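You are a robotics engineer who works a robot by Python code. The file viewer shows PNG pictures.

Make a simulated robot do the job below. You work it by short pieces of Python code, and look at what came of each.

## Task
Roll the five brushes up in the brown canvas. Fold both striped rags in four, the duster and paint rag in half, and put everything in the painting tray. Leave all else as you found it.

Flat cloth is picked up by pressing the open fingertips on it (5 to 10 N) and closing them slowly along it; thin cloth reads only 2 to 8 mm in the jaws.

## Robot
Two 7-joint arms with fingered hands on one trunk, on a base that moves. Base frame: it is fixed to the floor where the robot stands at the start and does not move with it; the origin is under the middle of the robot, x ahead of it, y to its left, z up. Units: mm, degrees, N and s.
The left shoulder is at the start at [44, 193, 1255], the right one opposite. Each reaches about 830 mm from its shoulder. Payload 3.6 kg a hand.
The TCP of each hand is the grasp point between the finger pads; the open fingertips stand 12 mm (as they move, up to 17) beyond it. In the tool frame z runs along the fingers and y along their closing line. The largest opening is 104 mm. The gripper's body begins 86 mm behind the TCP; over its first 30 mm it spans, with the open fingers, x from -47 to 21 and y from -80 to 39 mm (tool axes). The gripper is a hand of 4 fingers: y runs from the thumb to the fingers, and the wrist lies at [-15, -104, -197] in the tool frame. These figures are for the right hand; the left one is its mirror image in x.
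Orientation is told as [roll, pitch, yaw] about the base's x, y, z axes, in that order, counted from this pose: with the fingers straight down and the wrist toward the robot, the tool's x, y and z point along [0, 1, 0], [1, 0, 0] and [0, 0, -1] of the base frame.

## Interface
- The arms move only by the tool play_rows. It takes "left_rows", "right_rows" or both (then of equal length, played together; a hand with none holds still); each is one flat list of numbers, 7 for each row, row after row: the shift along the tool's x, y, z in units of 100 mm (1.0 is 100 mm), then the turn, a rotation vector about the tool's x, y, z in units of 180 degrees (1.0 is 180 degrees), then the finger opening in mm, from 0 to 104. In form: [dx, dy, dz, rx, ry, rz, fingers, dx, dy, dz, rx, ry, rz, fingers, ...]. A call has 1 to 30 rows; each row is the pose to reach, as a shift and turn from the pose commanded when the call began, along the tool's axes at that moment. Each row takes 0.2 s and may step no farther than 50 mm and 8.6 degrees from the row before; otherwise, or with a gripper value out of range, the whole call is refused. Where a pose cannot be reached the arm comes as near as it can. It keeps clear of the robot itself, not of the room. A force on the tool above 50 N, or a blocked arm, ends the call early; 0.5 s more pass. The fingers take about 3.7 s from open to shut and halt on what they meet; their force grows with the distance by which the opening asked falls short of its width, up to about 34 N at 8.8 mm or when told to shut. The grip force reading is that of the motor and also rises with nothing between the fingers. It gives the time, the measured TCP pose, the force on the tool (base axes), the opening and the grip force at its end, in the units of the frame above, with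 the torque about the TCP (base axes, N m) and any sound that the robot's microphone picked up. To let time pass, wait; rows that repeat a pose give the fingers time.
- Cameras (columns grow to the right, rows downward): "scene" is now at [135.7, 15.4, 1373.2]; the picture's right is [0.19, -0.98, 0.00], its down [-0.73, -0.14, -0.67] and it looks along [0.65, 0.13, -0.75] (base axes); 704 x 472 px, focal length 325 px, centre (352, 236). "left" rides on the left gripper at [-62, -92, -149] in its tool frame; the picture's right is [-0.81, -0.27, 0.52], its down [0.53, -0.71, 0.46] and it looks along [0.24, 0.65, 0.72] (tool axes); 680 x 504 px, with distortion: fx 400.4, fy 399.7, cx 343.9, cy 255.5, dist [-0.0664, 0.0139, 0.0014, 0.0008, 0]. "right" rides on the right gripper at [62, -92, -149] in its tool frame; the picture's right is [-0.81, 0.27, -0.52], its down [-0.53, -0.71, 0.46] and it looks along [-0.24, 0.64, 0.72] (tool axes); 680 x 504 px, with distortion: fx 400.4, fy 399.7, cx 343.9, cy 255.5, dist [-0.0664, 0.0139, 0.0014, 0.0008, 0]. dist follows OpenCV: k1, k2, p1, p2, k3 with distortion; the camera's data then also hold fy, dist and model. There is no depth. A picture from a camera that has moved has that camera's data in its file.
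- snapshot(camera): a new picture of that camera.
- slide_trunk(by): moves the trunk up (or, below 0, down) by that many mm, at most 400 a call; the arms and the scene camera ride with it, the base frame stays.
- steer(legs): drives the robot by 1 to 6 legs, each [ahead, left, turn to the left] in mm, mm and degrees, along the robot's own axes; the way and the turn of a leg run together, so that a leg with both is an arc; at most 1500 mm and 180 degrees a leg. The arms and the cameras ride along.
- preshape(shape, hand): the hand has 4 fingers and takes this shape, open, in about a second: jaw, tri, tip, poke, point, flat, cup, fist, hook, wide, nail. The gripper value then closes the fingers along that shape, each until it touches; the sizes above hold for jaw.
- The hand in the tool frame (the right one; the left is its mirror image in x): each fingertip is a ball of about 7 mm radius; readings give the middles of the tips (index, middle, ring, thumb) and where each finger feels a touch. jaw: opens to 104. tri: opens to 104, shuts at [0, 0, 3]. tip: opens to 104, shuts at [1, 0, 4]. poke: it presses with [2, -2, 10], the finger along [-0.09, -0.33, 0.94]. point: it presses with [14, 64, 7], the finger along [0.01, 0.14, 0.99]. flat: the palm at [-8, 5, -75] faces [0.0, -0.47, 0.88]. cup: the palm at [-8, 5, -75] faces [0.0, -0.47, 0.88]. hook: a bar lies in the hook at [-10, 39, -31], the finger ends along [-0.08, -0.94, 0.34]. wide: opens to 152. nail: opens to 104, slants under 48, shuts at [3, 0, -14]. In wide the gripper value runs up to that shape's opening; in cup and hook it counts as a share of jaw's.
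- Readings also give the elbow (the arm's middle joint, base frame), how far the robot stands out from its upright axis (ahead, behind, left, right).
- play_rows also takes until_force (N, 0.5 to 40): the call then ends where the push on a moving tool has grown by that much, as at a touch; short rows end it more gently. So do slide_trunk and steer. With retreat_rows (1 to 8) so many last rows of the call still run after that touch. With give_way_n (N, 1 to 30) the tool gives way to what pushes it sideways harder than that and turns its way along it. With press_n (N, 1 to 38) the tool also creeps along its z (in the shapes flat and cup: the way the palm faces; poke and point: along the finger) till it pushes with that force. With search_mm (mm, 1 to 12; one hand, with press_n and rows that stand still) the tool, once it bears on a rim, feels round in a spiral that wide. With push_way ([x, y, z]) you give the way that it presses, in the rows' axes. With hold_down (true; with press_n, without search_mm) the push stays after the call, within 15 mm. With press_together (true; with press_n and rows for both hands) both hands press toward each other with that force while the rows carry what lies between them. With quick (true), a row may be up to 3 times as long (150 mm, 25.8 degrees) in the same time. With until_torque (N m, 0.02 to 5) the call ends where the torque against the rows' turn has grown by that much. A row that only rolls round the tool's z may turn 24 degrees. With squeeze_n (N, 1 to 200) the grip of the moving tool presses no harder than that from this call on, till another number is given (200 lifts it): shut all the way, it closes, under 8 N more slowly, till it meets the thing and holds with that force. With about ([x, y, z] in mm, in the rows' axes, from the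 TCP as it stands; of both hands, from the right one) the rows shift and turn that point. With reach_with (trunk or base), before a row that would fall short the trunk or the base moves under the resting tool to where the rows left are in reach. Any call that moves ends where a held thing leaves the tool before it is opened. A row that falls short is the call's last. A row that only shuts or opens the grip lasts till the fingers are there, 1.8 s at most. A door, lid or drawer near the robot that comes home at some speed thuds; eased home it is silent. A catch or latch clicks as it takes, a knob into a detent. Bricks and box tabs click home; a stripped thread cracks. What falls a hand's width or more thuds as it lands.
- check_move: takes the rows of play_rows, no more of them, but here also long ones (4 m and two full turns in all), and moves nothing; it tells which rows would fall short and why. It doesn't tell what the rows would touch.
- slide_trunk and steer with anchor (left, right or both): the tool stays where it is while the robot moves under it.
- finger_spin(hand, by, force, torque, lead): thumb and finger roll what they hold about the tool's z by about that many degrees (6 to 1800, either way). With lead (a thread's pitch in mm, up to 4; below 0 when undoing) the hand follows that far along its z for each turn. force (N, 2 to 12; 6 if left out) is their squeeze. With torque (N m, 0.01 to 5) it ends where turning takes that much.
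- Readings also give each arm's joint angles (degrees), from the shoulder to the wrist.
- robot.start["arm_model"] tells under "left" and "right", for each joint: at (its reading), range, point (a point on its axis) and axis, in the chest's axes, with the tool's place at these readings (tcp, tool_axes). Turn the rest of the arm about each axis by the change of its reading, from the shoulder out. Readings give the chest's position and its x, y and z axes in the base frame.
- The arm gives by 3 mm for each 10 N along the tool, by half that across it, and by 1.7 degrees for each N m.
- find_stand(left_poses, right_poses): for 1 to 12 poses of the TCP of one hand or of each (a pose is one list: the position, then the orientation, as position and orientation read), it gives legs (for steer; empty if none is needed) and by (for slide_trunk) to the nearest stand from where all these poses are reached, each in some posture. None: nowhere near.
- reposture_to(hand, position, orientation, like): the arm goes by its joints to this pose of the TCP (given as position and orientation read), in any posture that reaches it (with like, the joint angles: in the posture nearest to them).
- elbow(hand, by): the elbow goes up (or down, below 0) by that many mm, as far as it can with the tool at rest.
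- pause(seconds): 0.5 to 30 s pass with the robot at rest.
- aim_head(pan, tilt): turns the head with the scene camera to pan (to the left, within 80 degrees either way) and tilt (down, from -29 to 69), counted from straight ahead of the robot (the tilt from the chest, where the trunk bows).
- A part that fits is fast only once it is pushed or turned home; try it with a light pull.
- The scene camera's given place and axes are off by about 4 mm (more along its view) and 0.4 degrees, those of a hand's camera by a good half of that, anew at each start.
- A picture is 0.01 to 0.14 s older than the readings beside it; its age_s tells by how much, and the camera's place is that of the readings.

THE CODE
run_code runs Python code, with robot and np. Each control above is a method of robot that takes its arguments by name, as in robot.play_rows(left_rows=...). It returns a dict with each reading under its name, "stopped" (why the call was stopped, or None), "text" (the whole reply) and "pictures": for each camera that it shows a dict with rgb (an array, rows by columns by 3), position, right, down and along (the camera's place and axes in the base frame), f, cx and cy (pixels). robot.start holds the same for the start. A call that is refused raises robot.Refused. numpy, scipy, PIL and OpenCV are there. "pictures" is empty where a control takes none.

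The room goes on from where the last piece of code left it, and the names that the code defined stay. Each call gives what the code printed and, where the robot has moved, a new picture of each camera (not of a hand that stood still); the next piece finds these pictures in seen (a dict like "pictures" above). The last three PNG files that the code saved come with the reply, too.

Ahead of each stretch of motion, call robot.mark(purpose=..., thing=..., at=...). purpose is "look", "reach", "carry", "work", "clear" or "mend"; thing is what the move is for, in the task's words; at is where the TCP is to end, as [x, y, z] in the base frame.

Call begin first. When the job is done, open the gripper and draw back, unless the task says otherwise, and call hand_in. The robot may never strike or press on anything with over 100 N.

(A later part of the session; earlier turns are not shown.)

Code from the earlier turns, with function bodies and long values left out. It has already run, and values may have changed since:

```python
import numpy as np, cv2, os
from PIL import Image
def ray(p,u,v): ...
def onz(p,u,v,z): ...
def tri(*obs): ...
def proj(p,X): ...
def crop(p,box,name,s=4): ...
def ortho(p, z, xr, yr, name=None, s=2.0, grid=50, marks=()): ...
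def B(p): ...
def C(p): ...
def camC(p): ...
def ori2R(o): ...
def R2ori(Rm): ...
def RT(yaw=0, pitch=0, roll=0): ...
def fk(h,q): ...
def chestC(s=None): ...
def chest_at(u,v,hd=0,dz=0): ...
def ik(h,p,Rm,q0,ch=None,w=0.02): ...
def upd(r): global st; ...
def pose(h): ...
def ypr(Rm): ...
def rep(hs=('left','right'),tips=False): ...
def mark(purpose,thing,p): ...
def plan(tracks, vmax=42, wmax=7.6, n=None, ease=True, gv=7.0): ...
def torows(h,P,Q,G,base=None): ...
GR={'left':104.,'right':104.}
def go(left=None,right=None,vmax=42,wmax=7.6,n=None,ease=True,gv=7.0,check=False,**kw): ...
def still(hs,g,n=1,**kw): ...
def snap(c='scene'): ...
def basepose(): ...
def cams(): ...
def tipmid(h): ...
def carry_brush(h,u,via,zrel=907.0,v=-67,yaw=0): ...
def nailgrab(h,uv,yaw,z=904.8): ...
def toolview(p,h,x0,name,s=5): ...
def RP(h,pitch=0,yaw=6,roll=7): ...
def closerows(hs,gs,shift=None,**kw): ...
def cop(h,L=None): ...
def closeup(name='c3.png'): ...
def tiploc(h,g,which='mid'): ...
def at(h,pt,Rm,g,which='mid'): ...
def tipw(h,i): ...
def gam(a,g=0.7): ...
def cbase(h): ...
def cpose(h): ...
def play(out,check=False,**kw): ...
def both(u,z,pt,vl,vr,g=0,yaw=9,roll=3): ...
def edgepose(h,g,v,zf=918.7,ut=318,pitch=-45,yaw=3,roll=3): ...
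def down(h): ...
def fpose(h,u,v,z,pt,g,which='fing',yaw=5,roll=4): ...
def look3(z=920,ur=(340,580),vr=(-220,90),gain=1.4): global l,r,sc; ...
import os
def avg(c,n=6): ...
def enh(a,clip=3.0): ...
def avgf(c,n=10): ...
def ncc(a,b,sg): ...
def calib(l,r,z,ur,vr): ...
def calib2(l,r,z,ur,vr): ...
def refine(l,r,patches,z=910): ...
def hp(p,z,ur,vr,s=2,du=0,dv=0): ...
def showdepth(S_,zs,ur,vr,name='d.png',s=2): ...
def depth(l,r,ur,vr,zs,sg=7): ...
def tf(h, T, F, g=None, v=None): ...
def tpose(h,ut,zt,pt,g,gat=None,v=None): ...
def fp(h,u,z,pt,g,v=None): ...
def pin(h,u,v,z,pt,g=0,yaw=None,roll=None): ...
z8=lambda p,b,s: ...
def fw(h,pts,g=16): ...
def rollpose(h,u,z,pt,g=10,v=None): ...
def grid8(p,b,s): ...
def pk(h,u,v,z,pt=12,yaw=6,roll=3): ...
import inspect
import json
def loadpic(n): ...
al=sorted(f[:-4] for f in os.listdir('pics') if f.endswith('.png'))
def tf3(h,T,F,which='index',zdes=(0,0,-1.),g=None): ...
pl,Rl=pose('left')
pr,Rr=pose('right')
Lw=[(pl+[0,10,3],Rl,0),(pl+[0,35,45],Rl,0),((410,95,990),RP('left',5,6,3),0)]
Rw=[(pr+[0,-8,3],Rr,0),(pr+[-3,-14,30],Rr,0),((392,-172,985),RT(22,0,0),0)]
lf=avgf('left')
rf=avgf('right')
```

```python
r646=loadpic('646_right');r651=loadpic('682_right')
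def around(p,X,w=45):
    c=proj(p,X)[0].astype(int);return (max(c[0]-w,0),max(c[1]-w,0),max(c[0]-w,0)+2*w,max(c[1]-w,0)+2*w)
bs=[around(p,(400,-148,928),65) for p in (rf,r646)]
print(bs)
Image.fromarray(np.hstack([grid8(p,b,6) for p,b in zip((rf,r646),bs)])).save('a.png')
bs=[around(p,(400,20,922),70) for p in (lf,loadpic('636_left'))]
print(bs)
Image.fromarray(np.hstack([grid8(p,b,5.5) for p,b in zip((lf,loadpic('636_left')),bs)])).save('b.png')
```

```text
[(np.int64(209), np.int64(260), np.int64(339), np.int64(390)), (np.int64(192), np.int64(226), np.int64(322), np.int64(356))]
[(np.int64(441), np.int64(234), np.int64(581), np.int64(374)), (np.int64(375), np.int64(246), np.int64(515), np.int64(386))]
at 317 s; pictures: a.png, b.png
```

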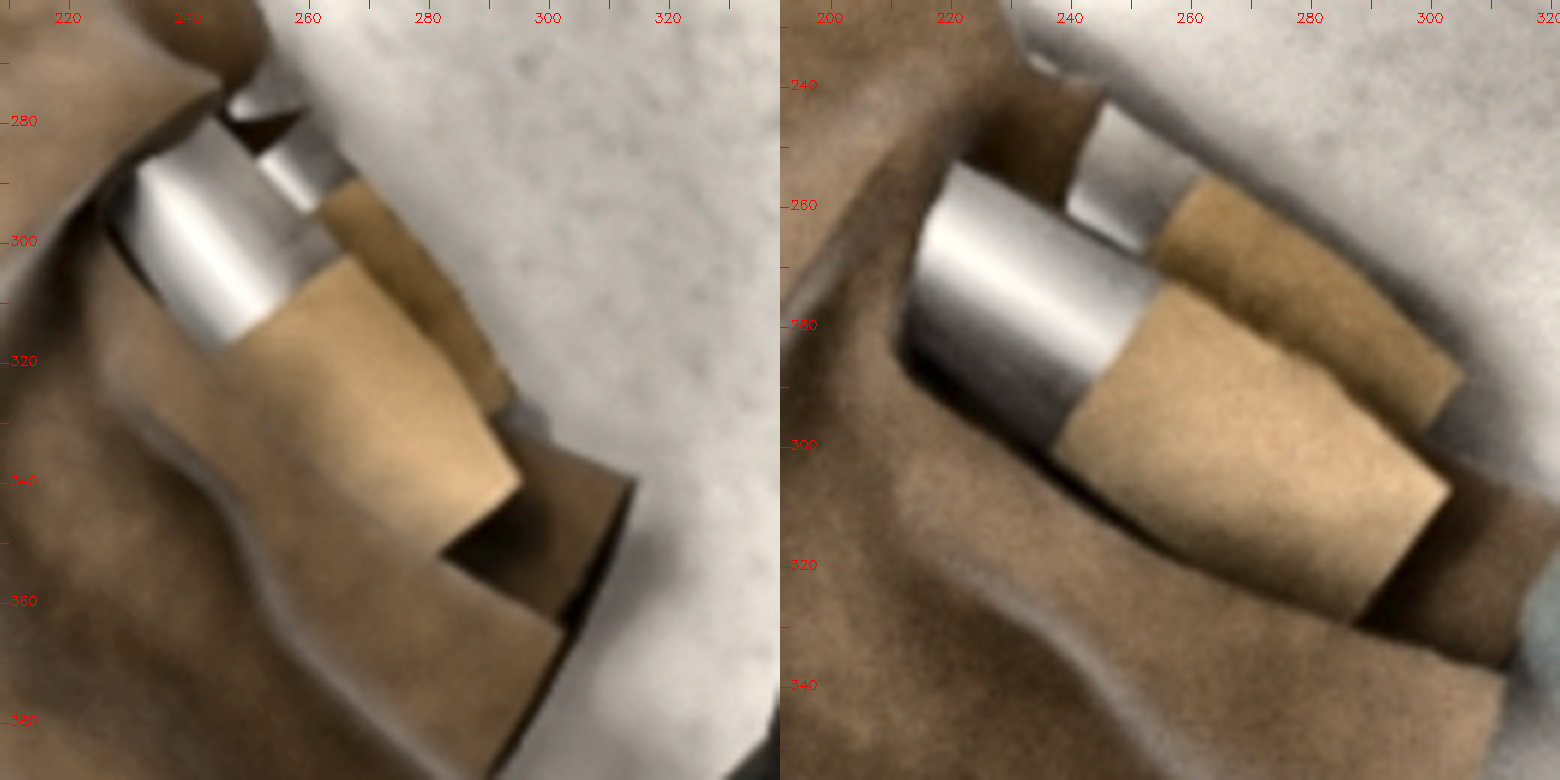

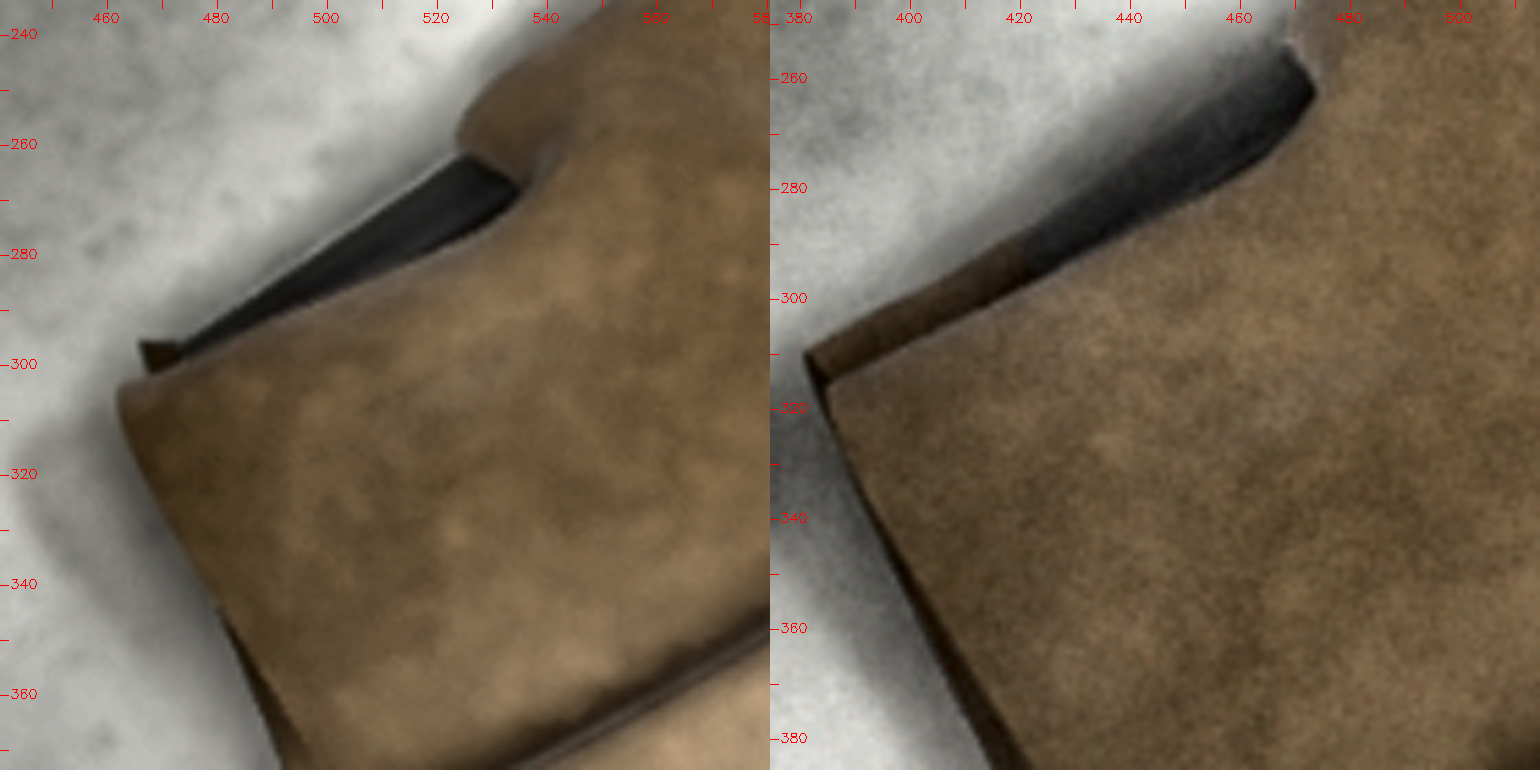

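```python
r2=r651
print('top far ferrule corner',tri((rf,266.5,302),(r2,286.5,303.5)))
print('top near ferrule corner',tri((rf,245,318.5),(r2,266.5,333.5)))
print('black far ferrule corner',tri((rf,269,289.5),(r2,286.5,277.5)))
for z in (922,926,930,934):
    print(z,'top tip far',onz(rf,295.5,340,z).round(1),'near',onz(rf,282,352,z).round(1),'black tip far',onz(rf,294.5,325,z).round(1),'cloth corner',onz(rf,314.5,340,z).round(1),'ridge end',onz(rf,302,364,z).round(1))
b1=around(rf,(385,-150,925),90);b2=around(r2,(385,-150,925),90)
Image.fromarray(np.hstack([grid8(rf,b1,4.3),grid8(r2,b2,4.3)])).save('a.png')
```

```text
top far ferrule corner (array([ 402.4, -134.2,  933.5]), [0.3, 0.3])
top near ferrule corner (array([ 387.1, -134.1,  930.7]), [0.2, 0.2])
black far ferrule corner (array([ 418.2, -128.3,  919.7]), [0.1, 0.1])
922 top tip far [ 408.1 -162.5  922. ] near [ 396.1 -162.3  922. ] black tip far [ 414.3 -155.3  922. ] cloth corner [ 418.4 -170.5  922. ] ridge end [ 401.1 -175.5  922. ]
926 top tip far [ 405.7 -162.2  926. ] near [ 394. -162.  926.] black tip far [ 411.8 -155.2  926. ] cloth corner [ 415.8 -170.   926. ] ridge end [ 398.8 -175.   926. ]
930 top tip far [ 403.4 -161.9  930. ] near [ 391.8 -161.8  930. ] black tip far [ 409.3 -155.   930. ] cloth corner [ 413.2 -169.6  930. ] ridge end [ 396.6 -174.5  930. ]
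934 top tip far [ 401.  -161.7  934. ] near [ 389.7 -161.5  934. ] black tip far [ 406.8 -154.9  934. ] cloth corner [ 410.7 -169.2  934. ] ridge end [ 394.3 -173.9  934. ]
at 317 s; pictures: a.png
```

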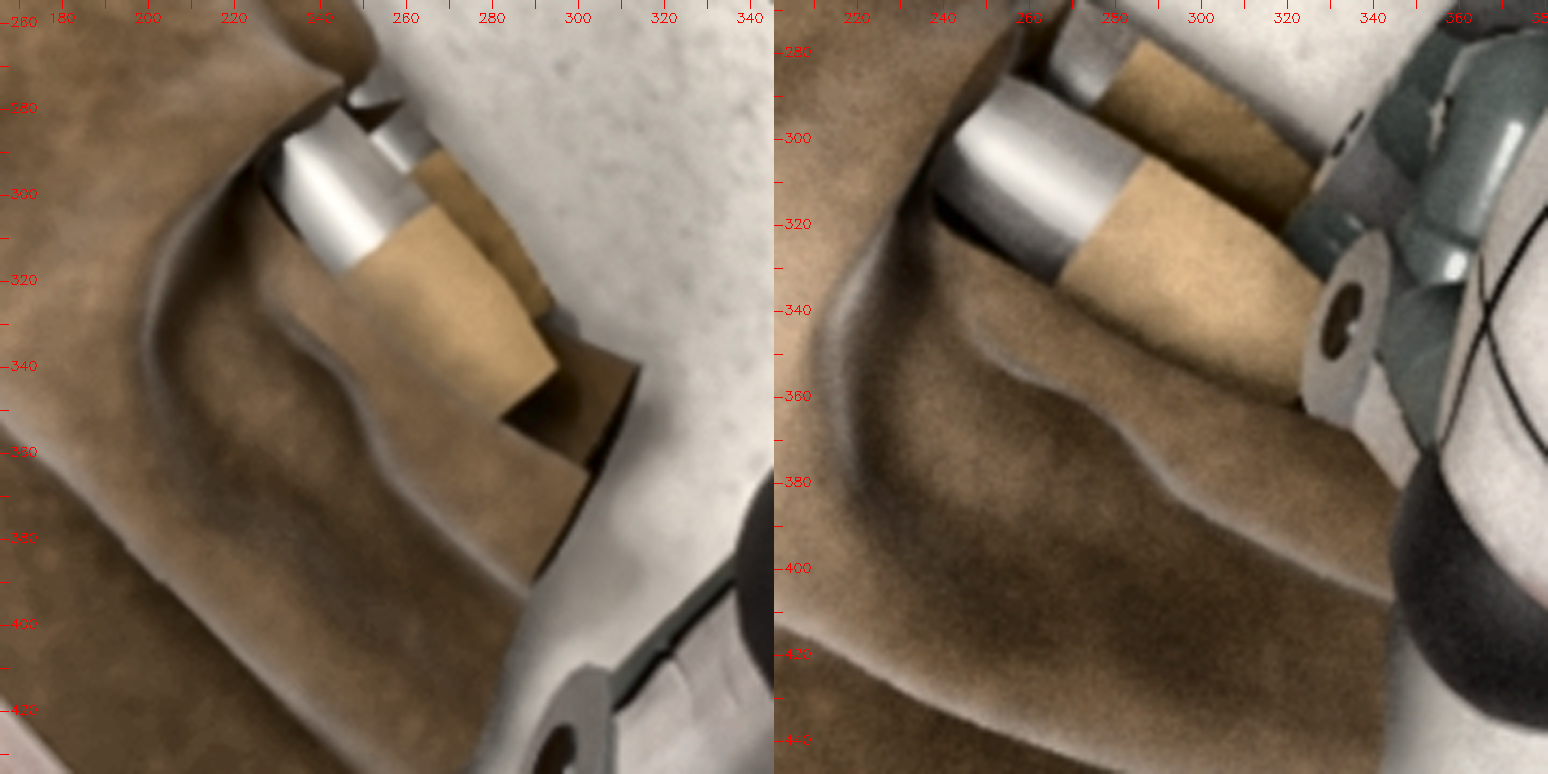

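```python
T=np.array([370,-174,924.]);I=np.array([395,-172,931.])
p1=tf3('right',T,I);print(p1[0],ypr(p1[1]),p1[2])
p2=tf3('right',T,(395,-100,931));print(p2[0],ypr(p2[1]),p2[2])
mark('mend','brush head through the canvas',p1[0])
go(right=[(p1[0]+[0,0,40],p1[1],40),(p1[0]+[0,0,16],p1[1],p1[2])],vmax=20,gv=6,squeeze_n=20)
rep(['right'],tips=True)
go(right=[(p1[0]+[0,0,-6],p1[1],p1[2])],vmax=3,ease=False,until_force=3.5)
rep(['right'],tips=True)
rf=avgf('right',5);Image.fromarray(z8(rf,(180,180,480,440),4)).save('a.png')
```

```text
[ 381.25191929 -176.08611881  930.58879673] [ -9.4 -17.7   4.3] 10.809286833097449
[ 385.24454134 -138.28151285  930.8834476 ] [66.9 -6.   0.5] 63.68286257230544
t 321.5 stopped: None
  right [ 381.5 -176.6  946.5] ypr [ -9.6 -17.8   4.4] w 13.6 gf 12.5 F [-0.  -0.1  0.2] q [9, 27, -41, 130, -23, -79, 59] elb [  41. -393. 1021.]
    tips [[5.9, 11.5, 3.0], [-11.0, 11.0, 3.6], [-26.9, 13.8, 1.1], [1.4, -10.1, 1.7]] -> [[394.0, -172.6, 947.6], [391.3, -189.2, 945.6], [390.9, -205.4, 947.7], [372.7, -173.6, 941.9]] {}
  extra {"right joints allow a turn about the tool's z of": [40.0, -320.0]}
t 323.6 stopped: None
  right [ 381.9 -175.5  926.1] ypr [ -9.7 -17.9   4.5] w 6.6 gf 0.9 F [-0.8 -0.7  2.7] q [8, 26, -41, 127, -25, -75, 61] elb [  34. -393. 1020.]
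    tips [[5.9, 10.3, 4.1], [-11.0, 9.0, 3.8], [-27.1, 4.5, 1.4], [0.3, -8.8, 1.5]] -> [[393.7, -171.2, 925.8], [390.0, -187.7, 924.4], [382.7, -202.9, 924.1], [374.2, -173.8, 922.0]] {}
  extra {"right joints allow a turn about the tool's z of": [40.0, -320.0]}
at 324 s; pictures: scene, right, a.png
```

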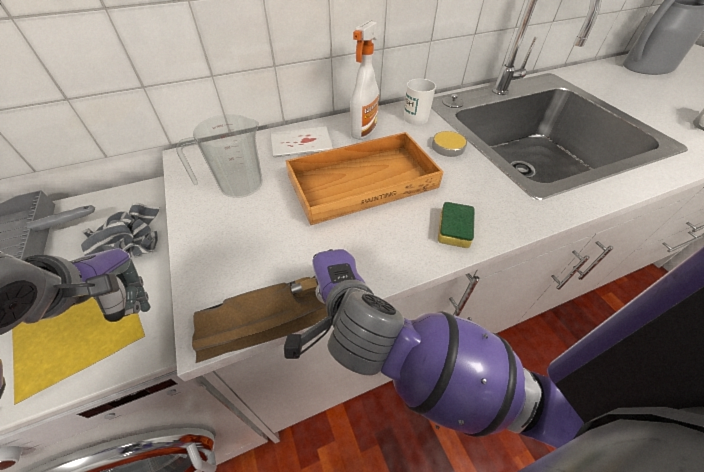

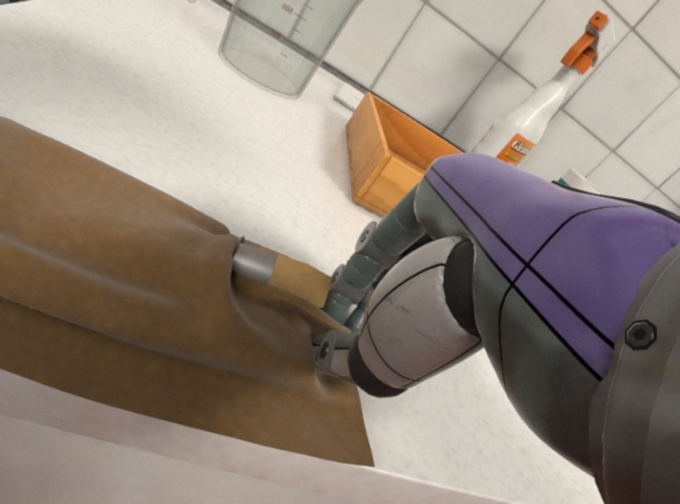

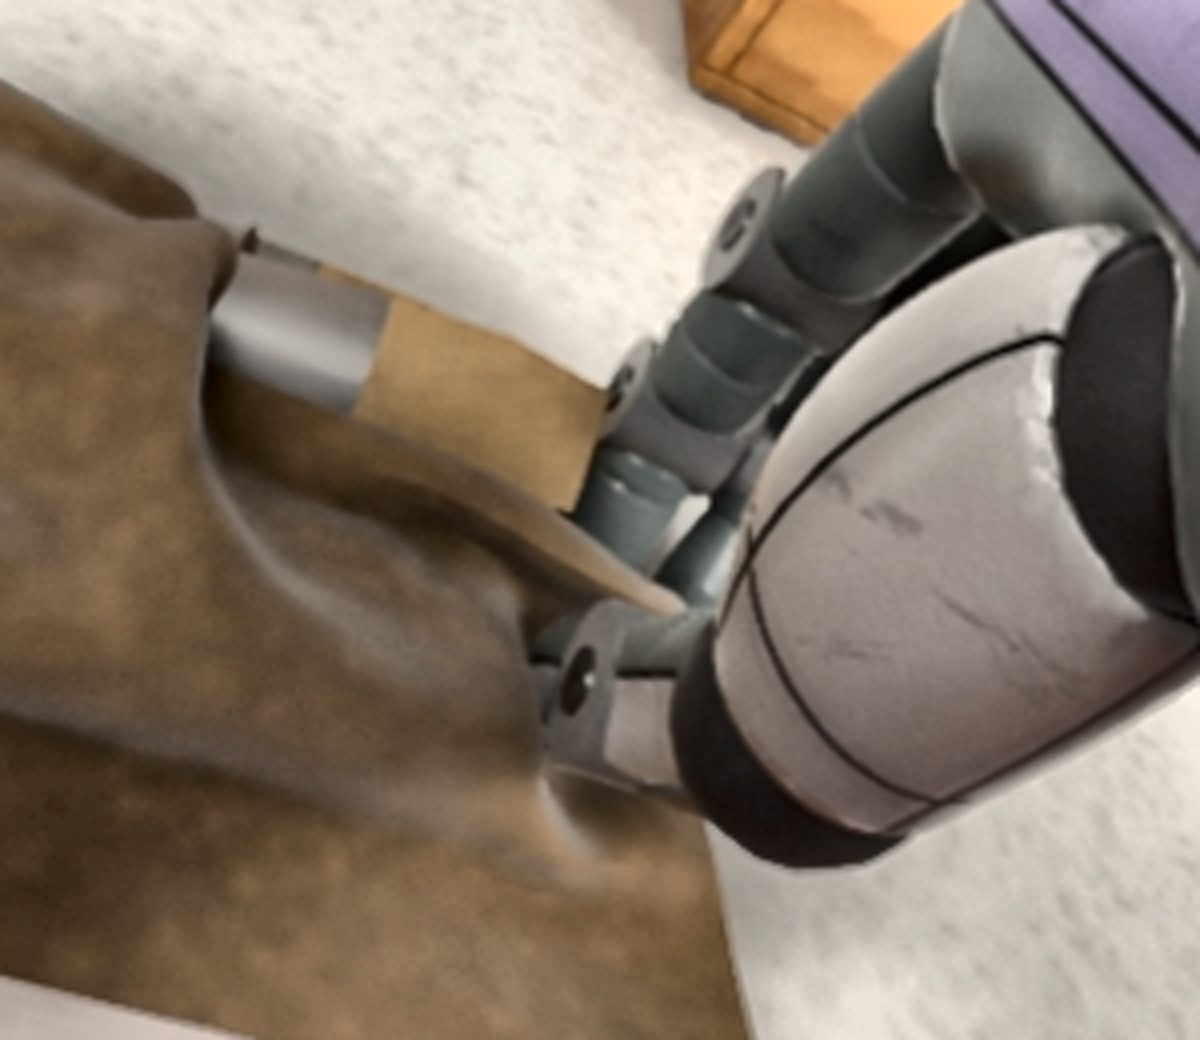

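```python
T=np.array([372,-174,919.3])
W=[tf3('right',T,(396,v,z)) for v,z in((-166,927),(-160,929),(-152,930),(-144,930.5),(-135,930.5))]
mark('mend','brush head through the canvas',W[-1][0])
go(right=W,wmax=6.5,gv=5)
rep(['right'],tips=True)
rf=avgf('right',5);lf=avgf('left',5)
Image.fromarray(np.hstack([z8(rf,(130,150,430,450),3),z8(lf,(400,130,680,430),3)])).save('a.png')
```

```text
t 326.3 stopped: None
  right [ 385.9 -157.5  928.2] ypr [ 50.8 -14.9   2.2] w 27.6 gf 5.7 F [-0.  -0.4  0. ] q [45, 57, -70, 117, 45, -28, 14] elb [ 141. -515. 1159.]
    tips [[6.1, 15.7, 2.3], [-11.7, 16.9, 1.8], [-28.1, 19.6, 1.4], [1.2, -9.9, -1.7]] -> [[391.0, -141.4, 930.2], [405.6, -151.7, 930.4], [420.0, -160.0, 930.8], [378.7, -164.5, 927.3]] {'right_touch': [[7.6, 15.9, 0.8], None, None, None]}
  extra {"right joints allow a turn about the tool's z of": [120.0, -10.0]}
at 327 s; pictures: scene, right, a.png
```

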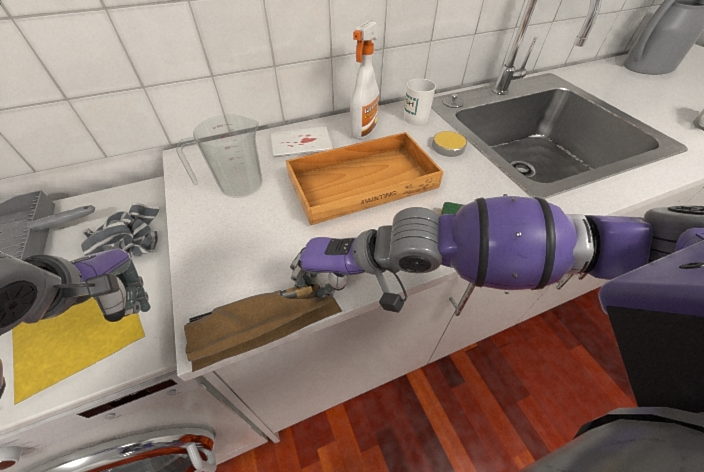

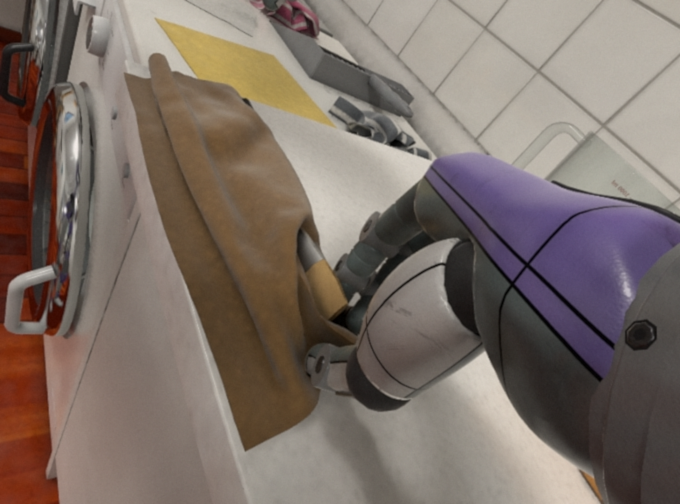

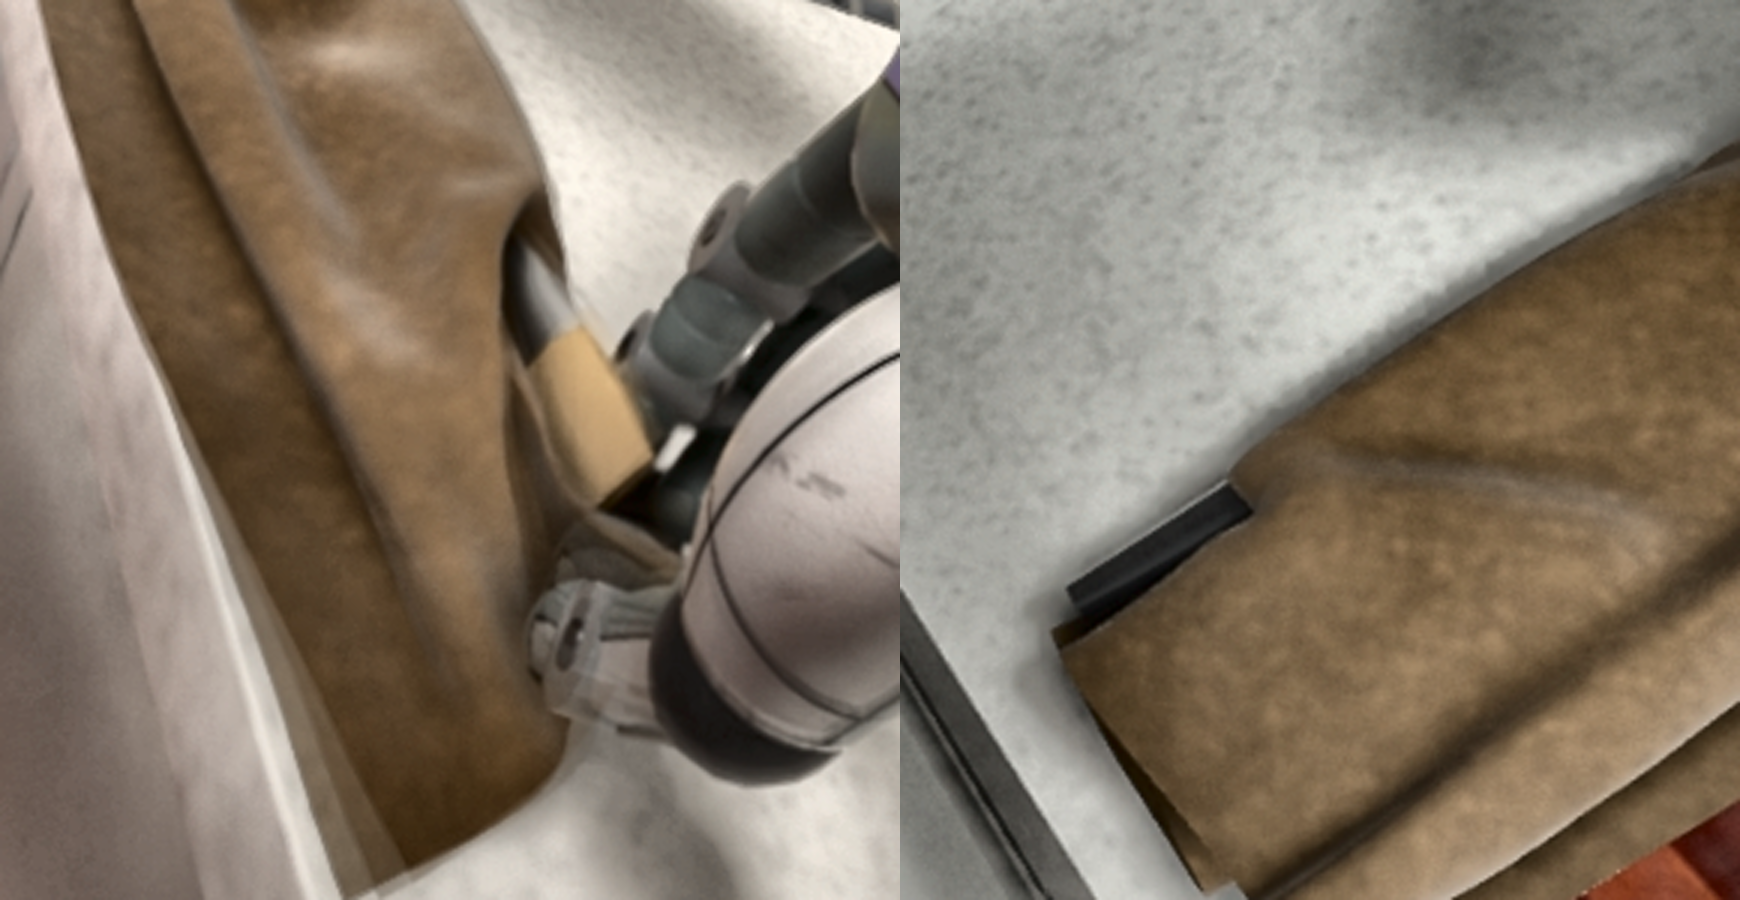

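```python
r_=robot.snapshot(camera='right');print(r_['text'][:1500]);print(GR)
look3(925,ur=(310,470),vr=(-220,90))
```

```text
taken
{'left': 0.0, 'right': 32.24398357008098}
at 327 s; pictures: l3.png
```

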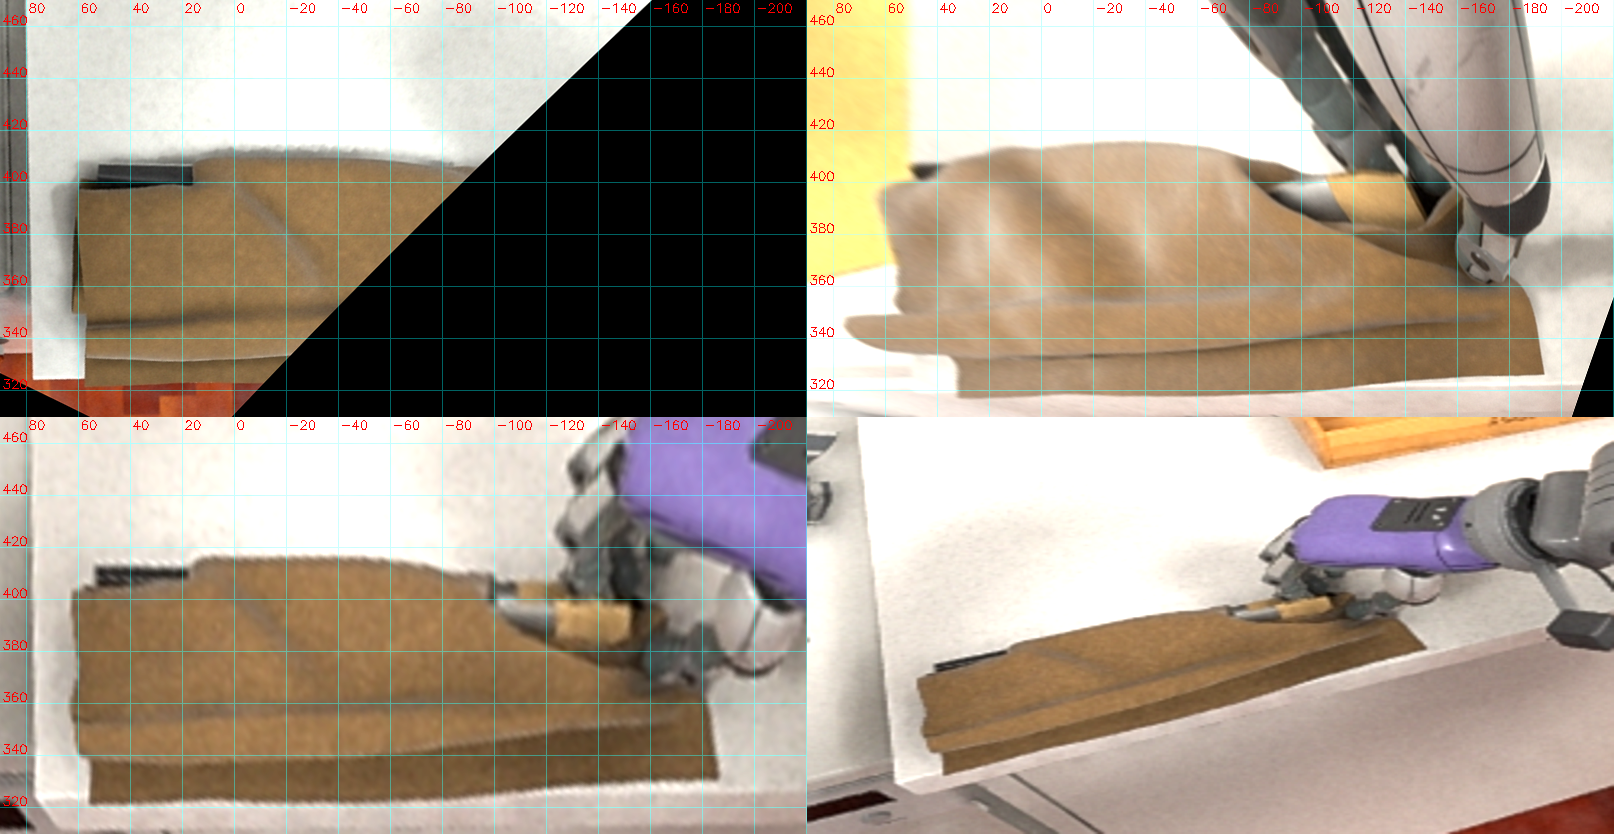

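```python
r_=upd(robot.pause(seconds=0.5));print(r_['text'][:1800]);rep(['right'],tips=True)
rf=avgf('right',6);Image.fromarray(z8(rf,(250,200,430,420),5)).save('a.png')
```

```text
clock: 327.7
left_position: [362.5, 213.0, 990.0]
left_orientation: [-3.7, 5.1, 11.7]
left_force: [-0.1, -0.5, 0.7]
left_mean force: [-0.08, -0.4, 0.55]
left_moment: [0.07, 0.03, 0.03]
left_gripper_width: 0.0
left_grip_force: 0.2
left_shape: poke
left_fingertips: [[-2.5, 0.7, 3.3], [8.2, -4.4, -47.1], [25.2, -7.5, -55.8], [-6.5, -3.8, -41.5]]
left_joint angles: [29.4, 40.5, -27.7, 123.9, 33.5, -88.1, 38.0]
left_elbow: [26.0, 331.0, 1088.0]
right_position: [415.1, -32.1, 928.3]
right_orientation: [2.2, -15.0, 68.5]
right_force: [0.0, -0.3, 0.2]
right_mean force: [0.05, -0.29, 0.08]
right_moment: [0.01, -0.02, 0.04]
right_gripper_width: 19.2
right_grip_force: 0.4
right_shape: jaw
right_fingertips: [[6.7, 17.1, 2.7], [-12.1, 15.5, 2.9], [-28.4, 11.3, 0.9], [-0.4, -17.4, 2.9]]
right_joint angles: [45.3, 56.5, -69.8, 116.7, 44.9, -28.3, 13.9]
right_elbow: [290.0, -448.0, 1159.0]
trunk travel left (down, up): [-530.0, 6.0]
robot x, y, heading: [28.6, -72.9, 17.7]
stands out: [460.0, 260.0, 460.0, 510.0]
chest position: [17.8, -76.1, 1311.1]
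chest axes: [[0.9416, 0.3043, -0.1444], [-0.3076, 0.9515, 0.0], [0.1374, 0.0444, 0.9895]]
head pan, tilt: [-22.1, 49.9]
t 327.7 stopped: None
  right [ 385.7 -156.8  928.3] ypr [ 50.8 -15.    2.2] w 19.2 gf 0.4 F [-0.1 -0.3  0.2] q [45, 56, -70, 117, 45, -28, 14] elb [ 140. -515. 1159.]
    tips [[6.7, 17.1, 2.7], [-12.1, 15.5, 2.9], [-28.4, 11.3, 0.9], [-0.4, -17.4, 2.9]] -> [[391.3, -139.2, 930.4], [405.0, -152.1, 929.1], [414.9, -165.8, 929.3], [375.8, -169.4, 921.0]] {}
  extra {'left_mean force': [-0.08, -0.4, 0.55], 'right_mean force': [0.05, -0.29, 0.08]}
at 328 s; pictures: scene, a.png
```

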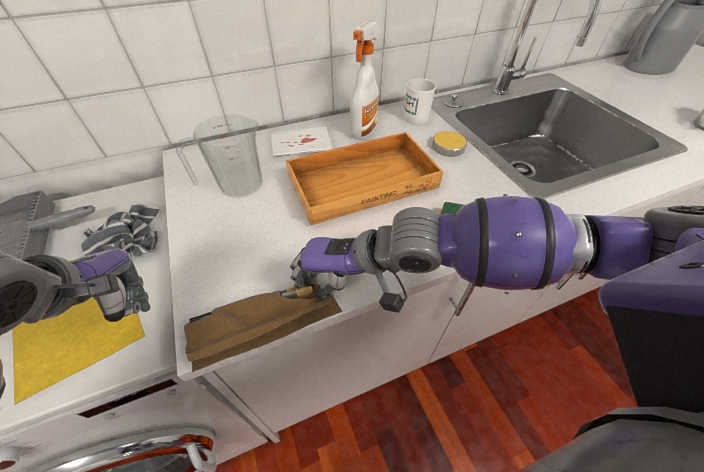

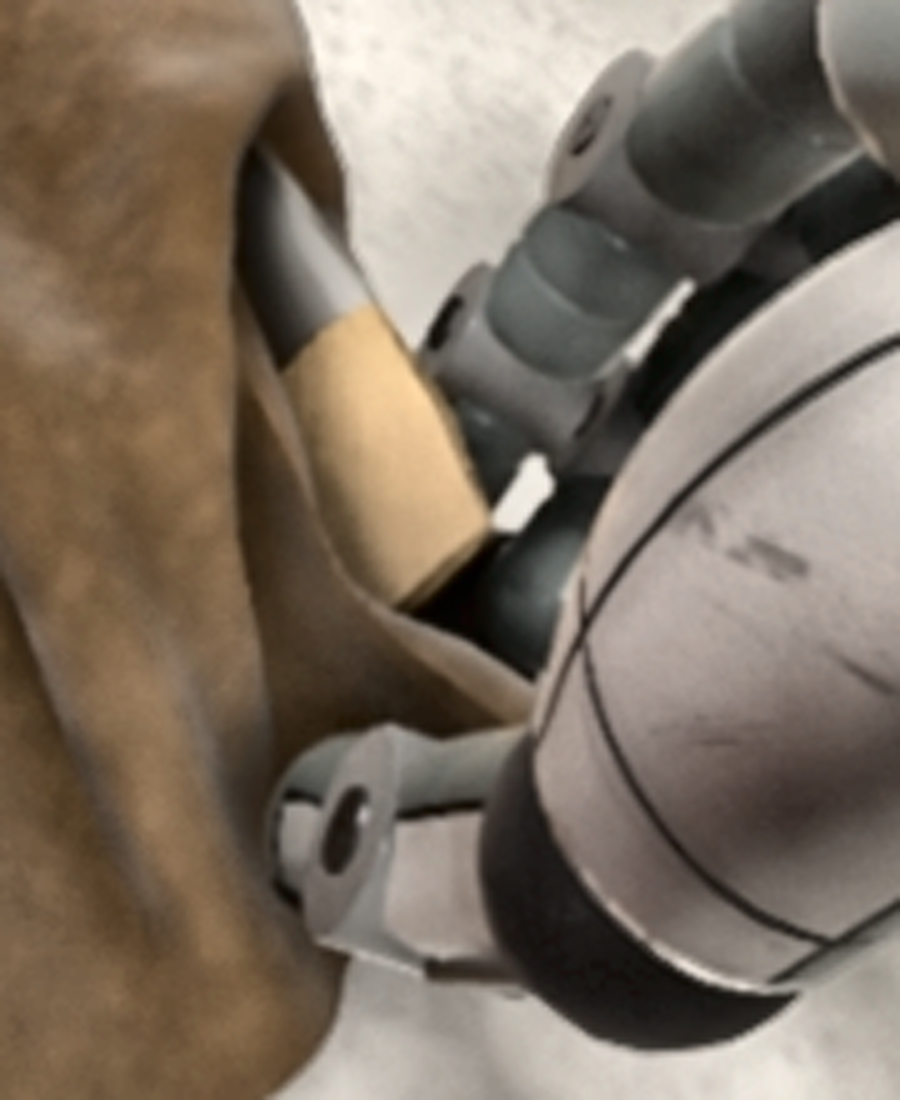

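```python
pr,Rr=pose('right')
YR=[3,0]
mark('reach','canvas roll',(385,-45,985))
go(right=[(pr+[2,0,14],Rr,30),(pr+[2,4,38],RT(42,-12,2),45),((388,-100,985),RT(18,-3,0),70),((385,-45,985),RT(0,0,0),84)],
   left=[(None,None,None),(None,None,None),((405,115,992),None,0),((400,135,995),RP('left',5,20,3),0)],vmax=25,gv=8)
rep(tips=True)
lf=avgf('left');rf=avgf('right');sf=avgf('scene')
look3(925,ur=(300,460),vr=(-210,100))
```

```text
t 330.2 stopped: None
  left [399.6 135.4 995.1] ypr [-20.4   4.8  -5. ] w 0.0 gf 0.1 F [-0.1 -0.4  0.5] q [25, 51, -21, 122, 51, -77, 20] elb [  97.  351. 1120.]
    tips [[-2.5, 0.7, 3.3], [8.2, -4.4, -47.1], [25.2, -7.5, -55.8], [-6.5, -3.8, -41.5]] -> [[399.0, 132.7, 992.0], [403.4, 147.1, 1041.5], [407.2, 164.6, 1048.9], [398.3, 132.8, 1037.2]] {}
  right [384.9 -44.7 984.7] ypr [-0.   0.2 -0.1] w 85.0 gf 0.0 F [0.  0.  0.2] q [49, 15, -66, 117, 10, -105, 69] elb [ 225. -325. 1082.]
    tips [[5.9, 49.0, 4.0], [-11.4, 47.5, 4.2], [-27.3, 49.2, -0.5], [-1.2, -50.4, 3.2]] -> [[433.9, -38.9, 980.5], [432.4, -56.2, 980.4], [434.1, -72.0, 985.1], [334.5, -46.0, 981.7]] {}
  extra {"left joints allow a turn about the tool's z of": [200.0, -60.0], "right joints allow a turn about the tool's z of": [10.0, -250.0]}
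at 330 s; pictures: scene, right, left, l3.png
```

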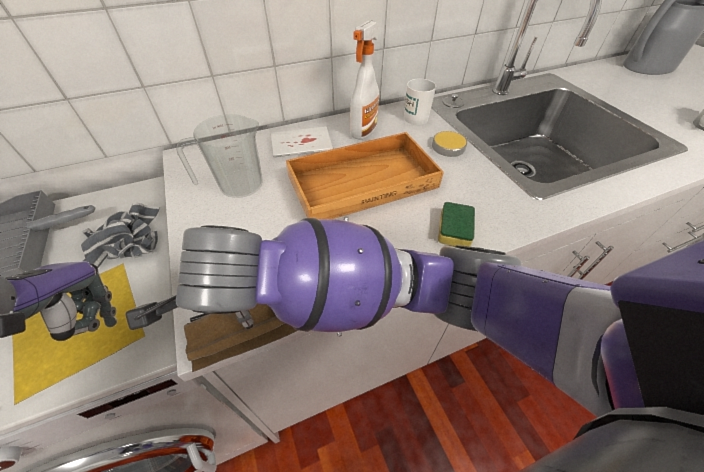

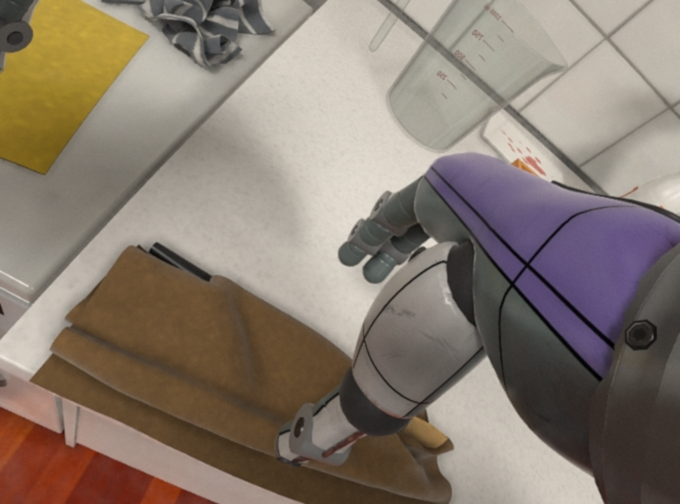

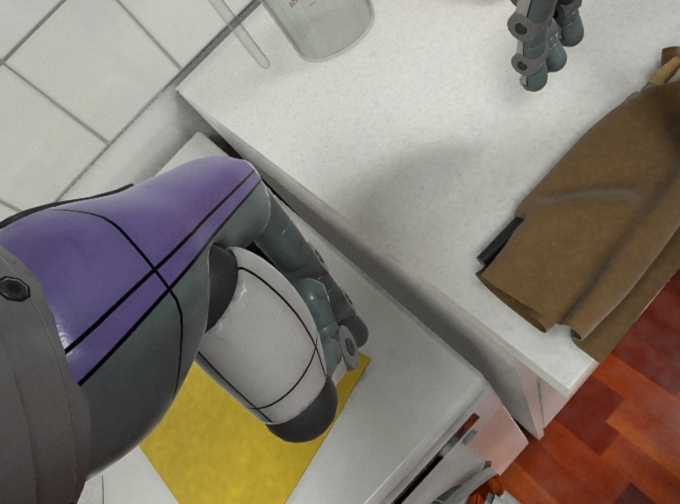

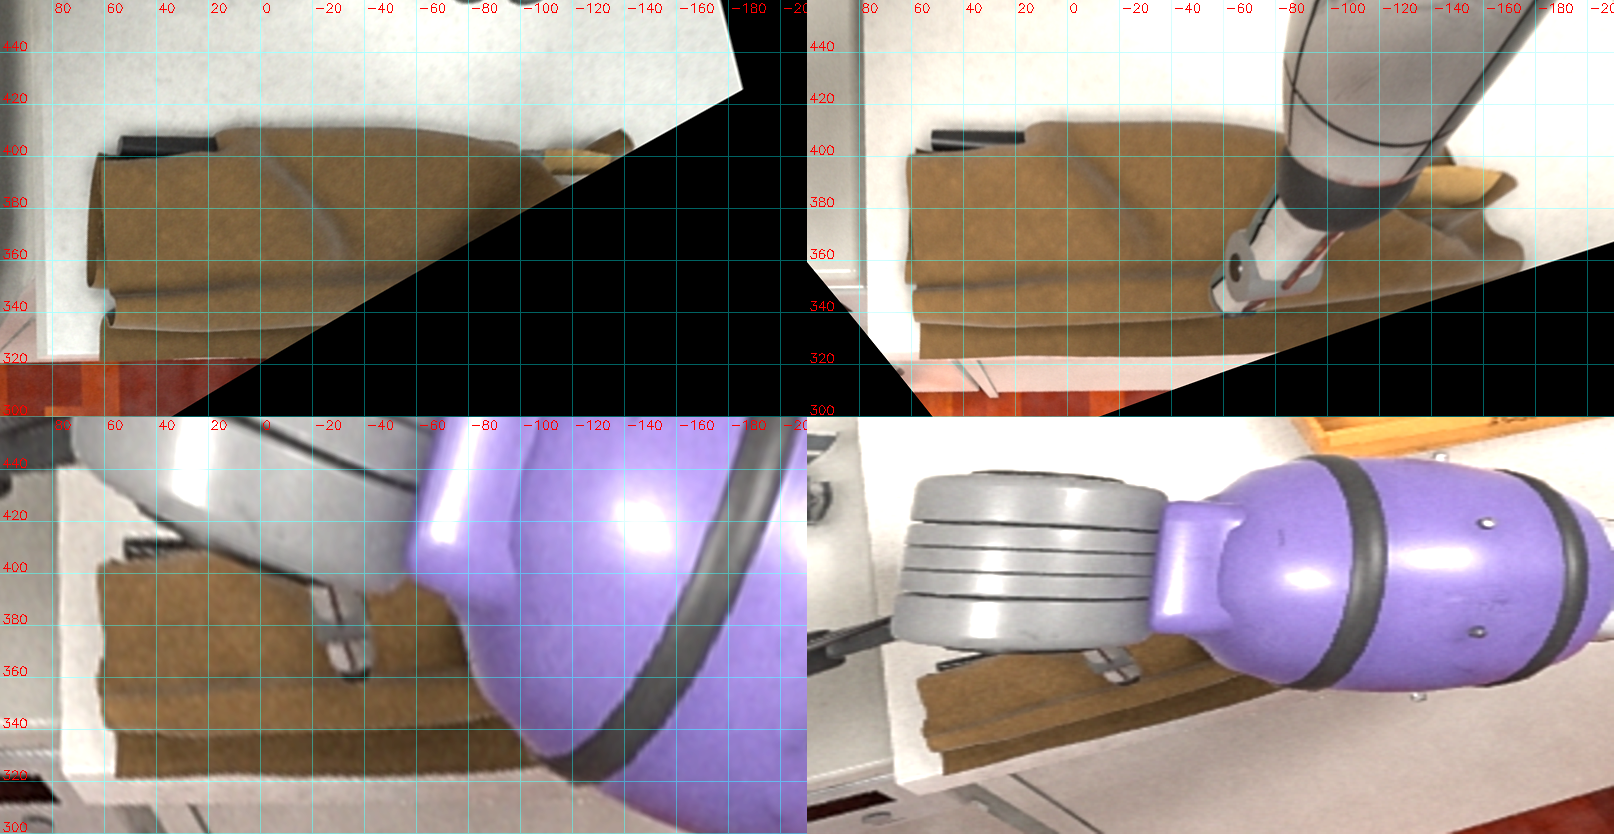

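```python
Image.fromarray(grid8(lf,(460,170,680,390),6)).save('a.png')
```

```text
at 330 s; pictures: a.png
```

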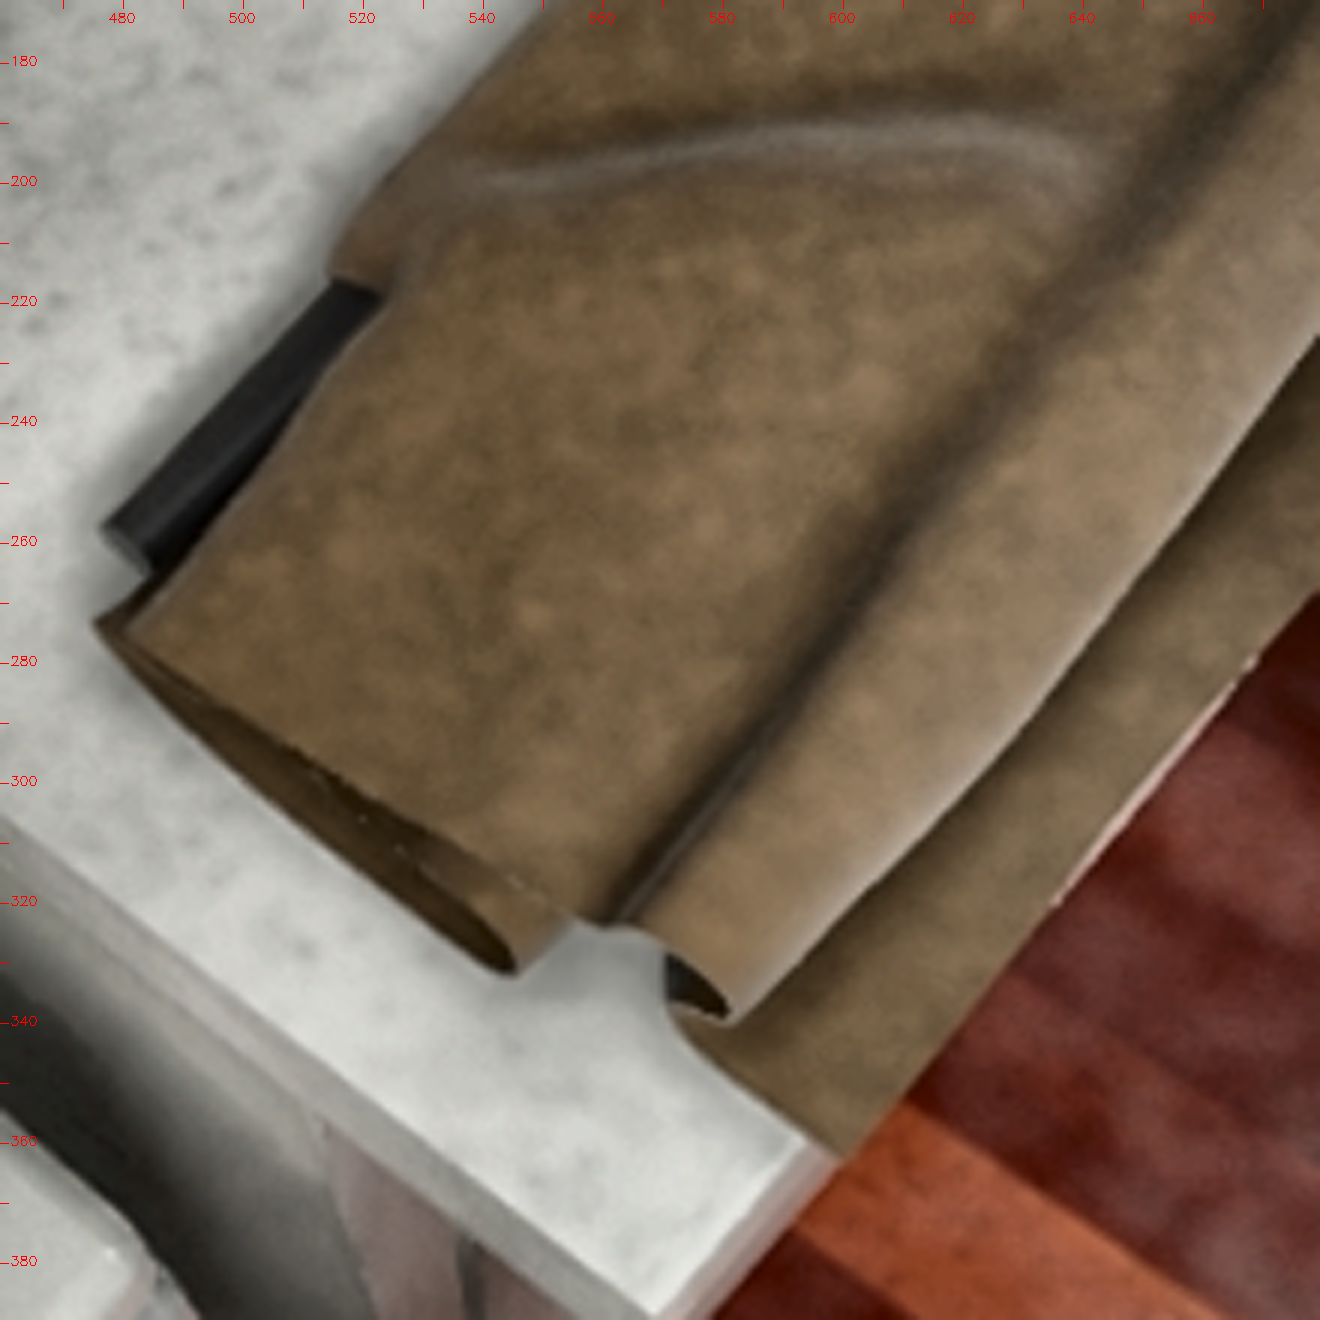

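```python
rf2=refine(lf,rf,[(440,40),(440,0),(440,-40),(470,40),(470,0),(470,-30),(500,30),(500,-10),(530,20)])
zs=np.arange(908,948,1.0);ur=(320,425);vr=(-80,70)
S_=depth(lf,rf2,ur,vr,zs,sg=7);Z,Q=showdepth(S_,zs,ur,vr)
for v in (40,20,0,-20,-35):
    c=int((vr[1]-v)*2);print(v,[(u,int(np.median(Z[int((ur[1]-u)*2),c-8:c+8]))) for u in range(325,421,6)])
```

```text
9 patches [-0.34  0.36  1.51 -0.9  -0.57 -2.08] 0.12
40 [(325, 930), (331, 926), (337, 925), (343, 931), (349, 928), (355, 924), (361, 923), (367, 924), (373, 924), (379, 926), (385, 928), (391, 925), (397, 924), (403, 923), (409, 922), (415, 920)]
20 [(325, 908), (331, 924), (337, 924), (343, 931), (349, 931), (355, 926), (361, 926), (367, 927), (373, 927), (379, 928), (385, 933), (391, 929), (397, 926), (403, 925), (409, 924), (415, 923)]
0 [(325, 937), (331, 926), (337, 925), (343, 930), (349, 930), (355, 928), (361, 928), (367, 931), (373, 933), (379, 933), (385, 933), (391, 933), (397, 931), (403, 927), (409, 922), (415, 921)]
-20 [(325, 922), (331, 923), (337, 923), (343, 922), (349, 931), (355, 929), (361, 929), (367, 930), (373, 930), (379, 930), (385, 929), (391, 929), (397, 929), (403, 926), (409, 923), (415, 923)]
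-35 [(325, 911), (331, 937), (337, 942), (343, 941), (349, 930), (355, 926), (361, 926), (367, 926), (373, 926), (379, 926), (385, 929), (391, 930), (397, 931), (403, 927), (409, 924), (415, 924)]
at 330 s; pictures: d.png
```

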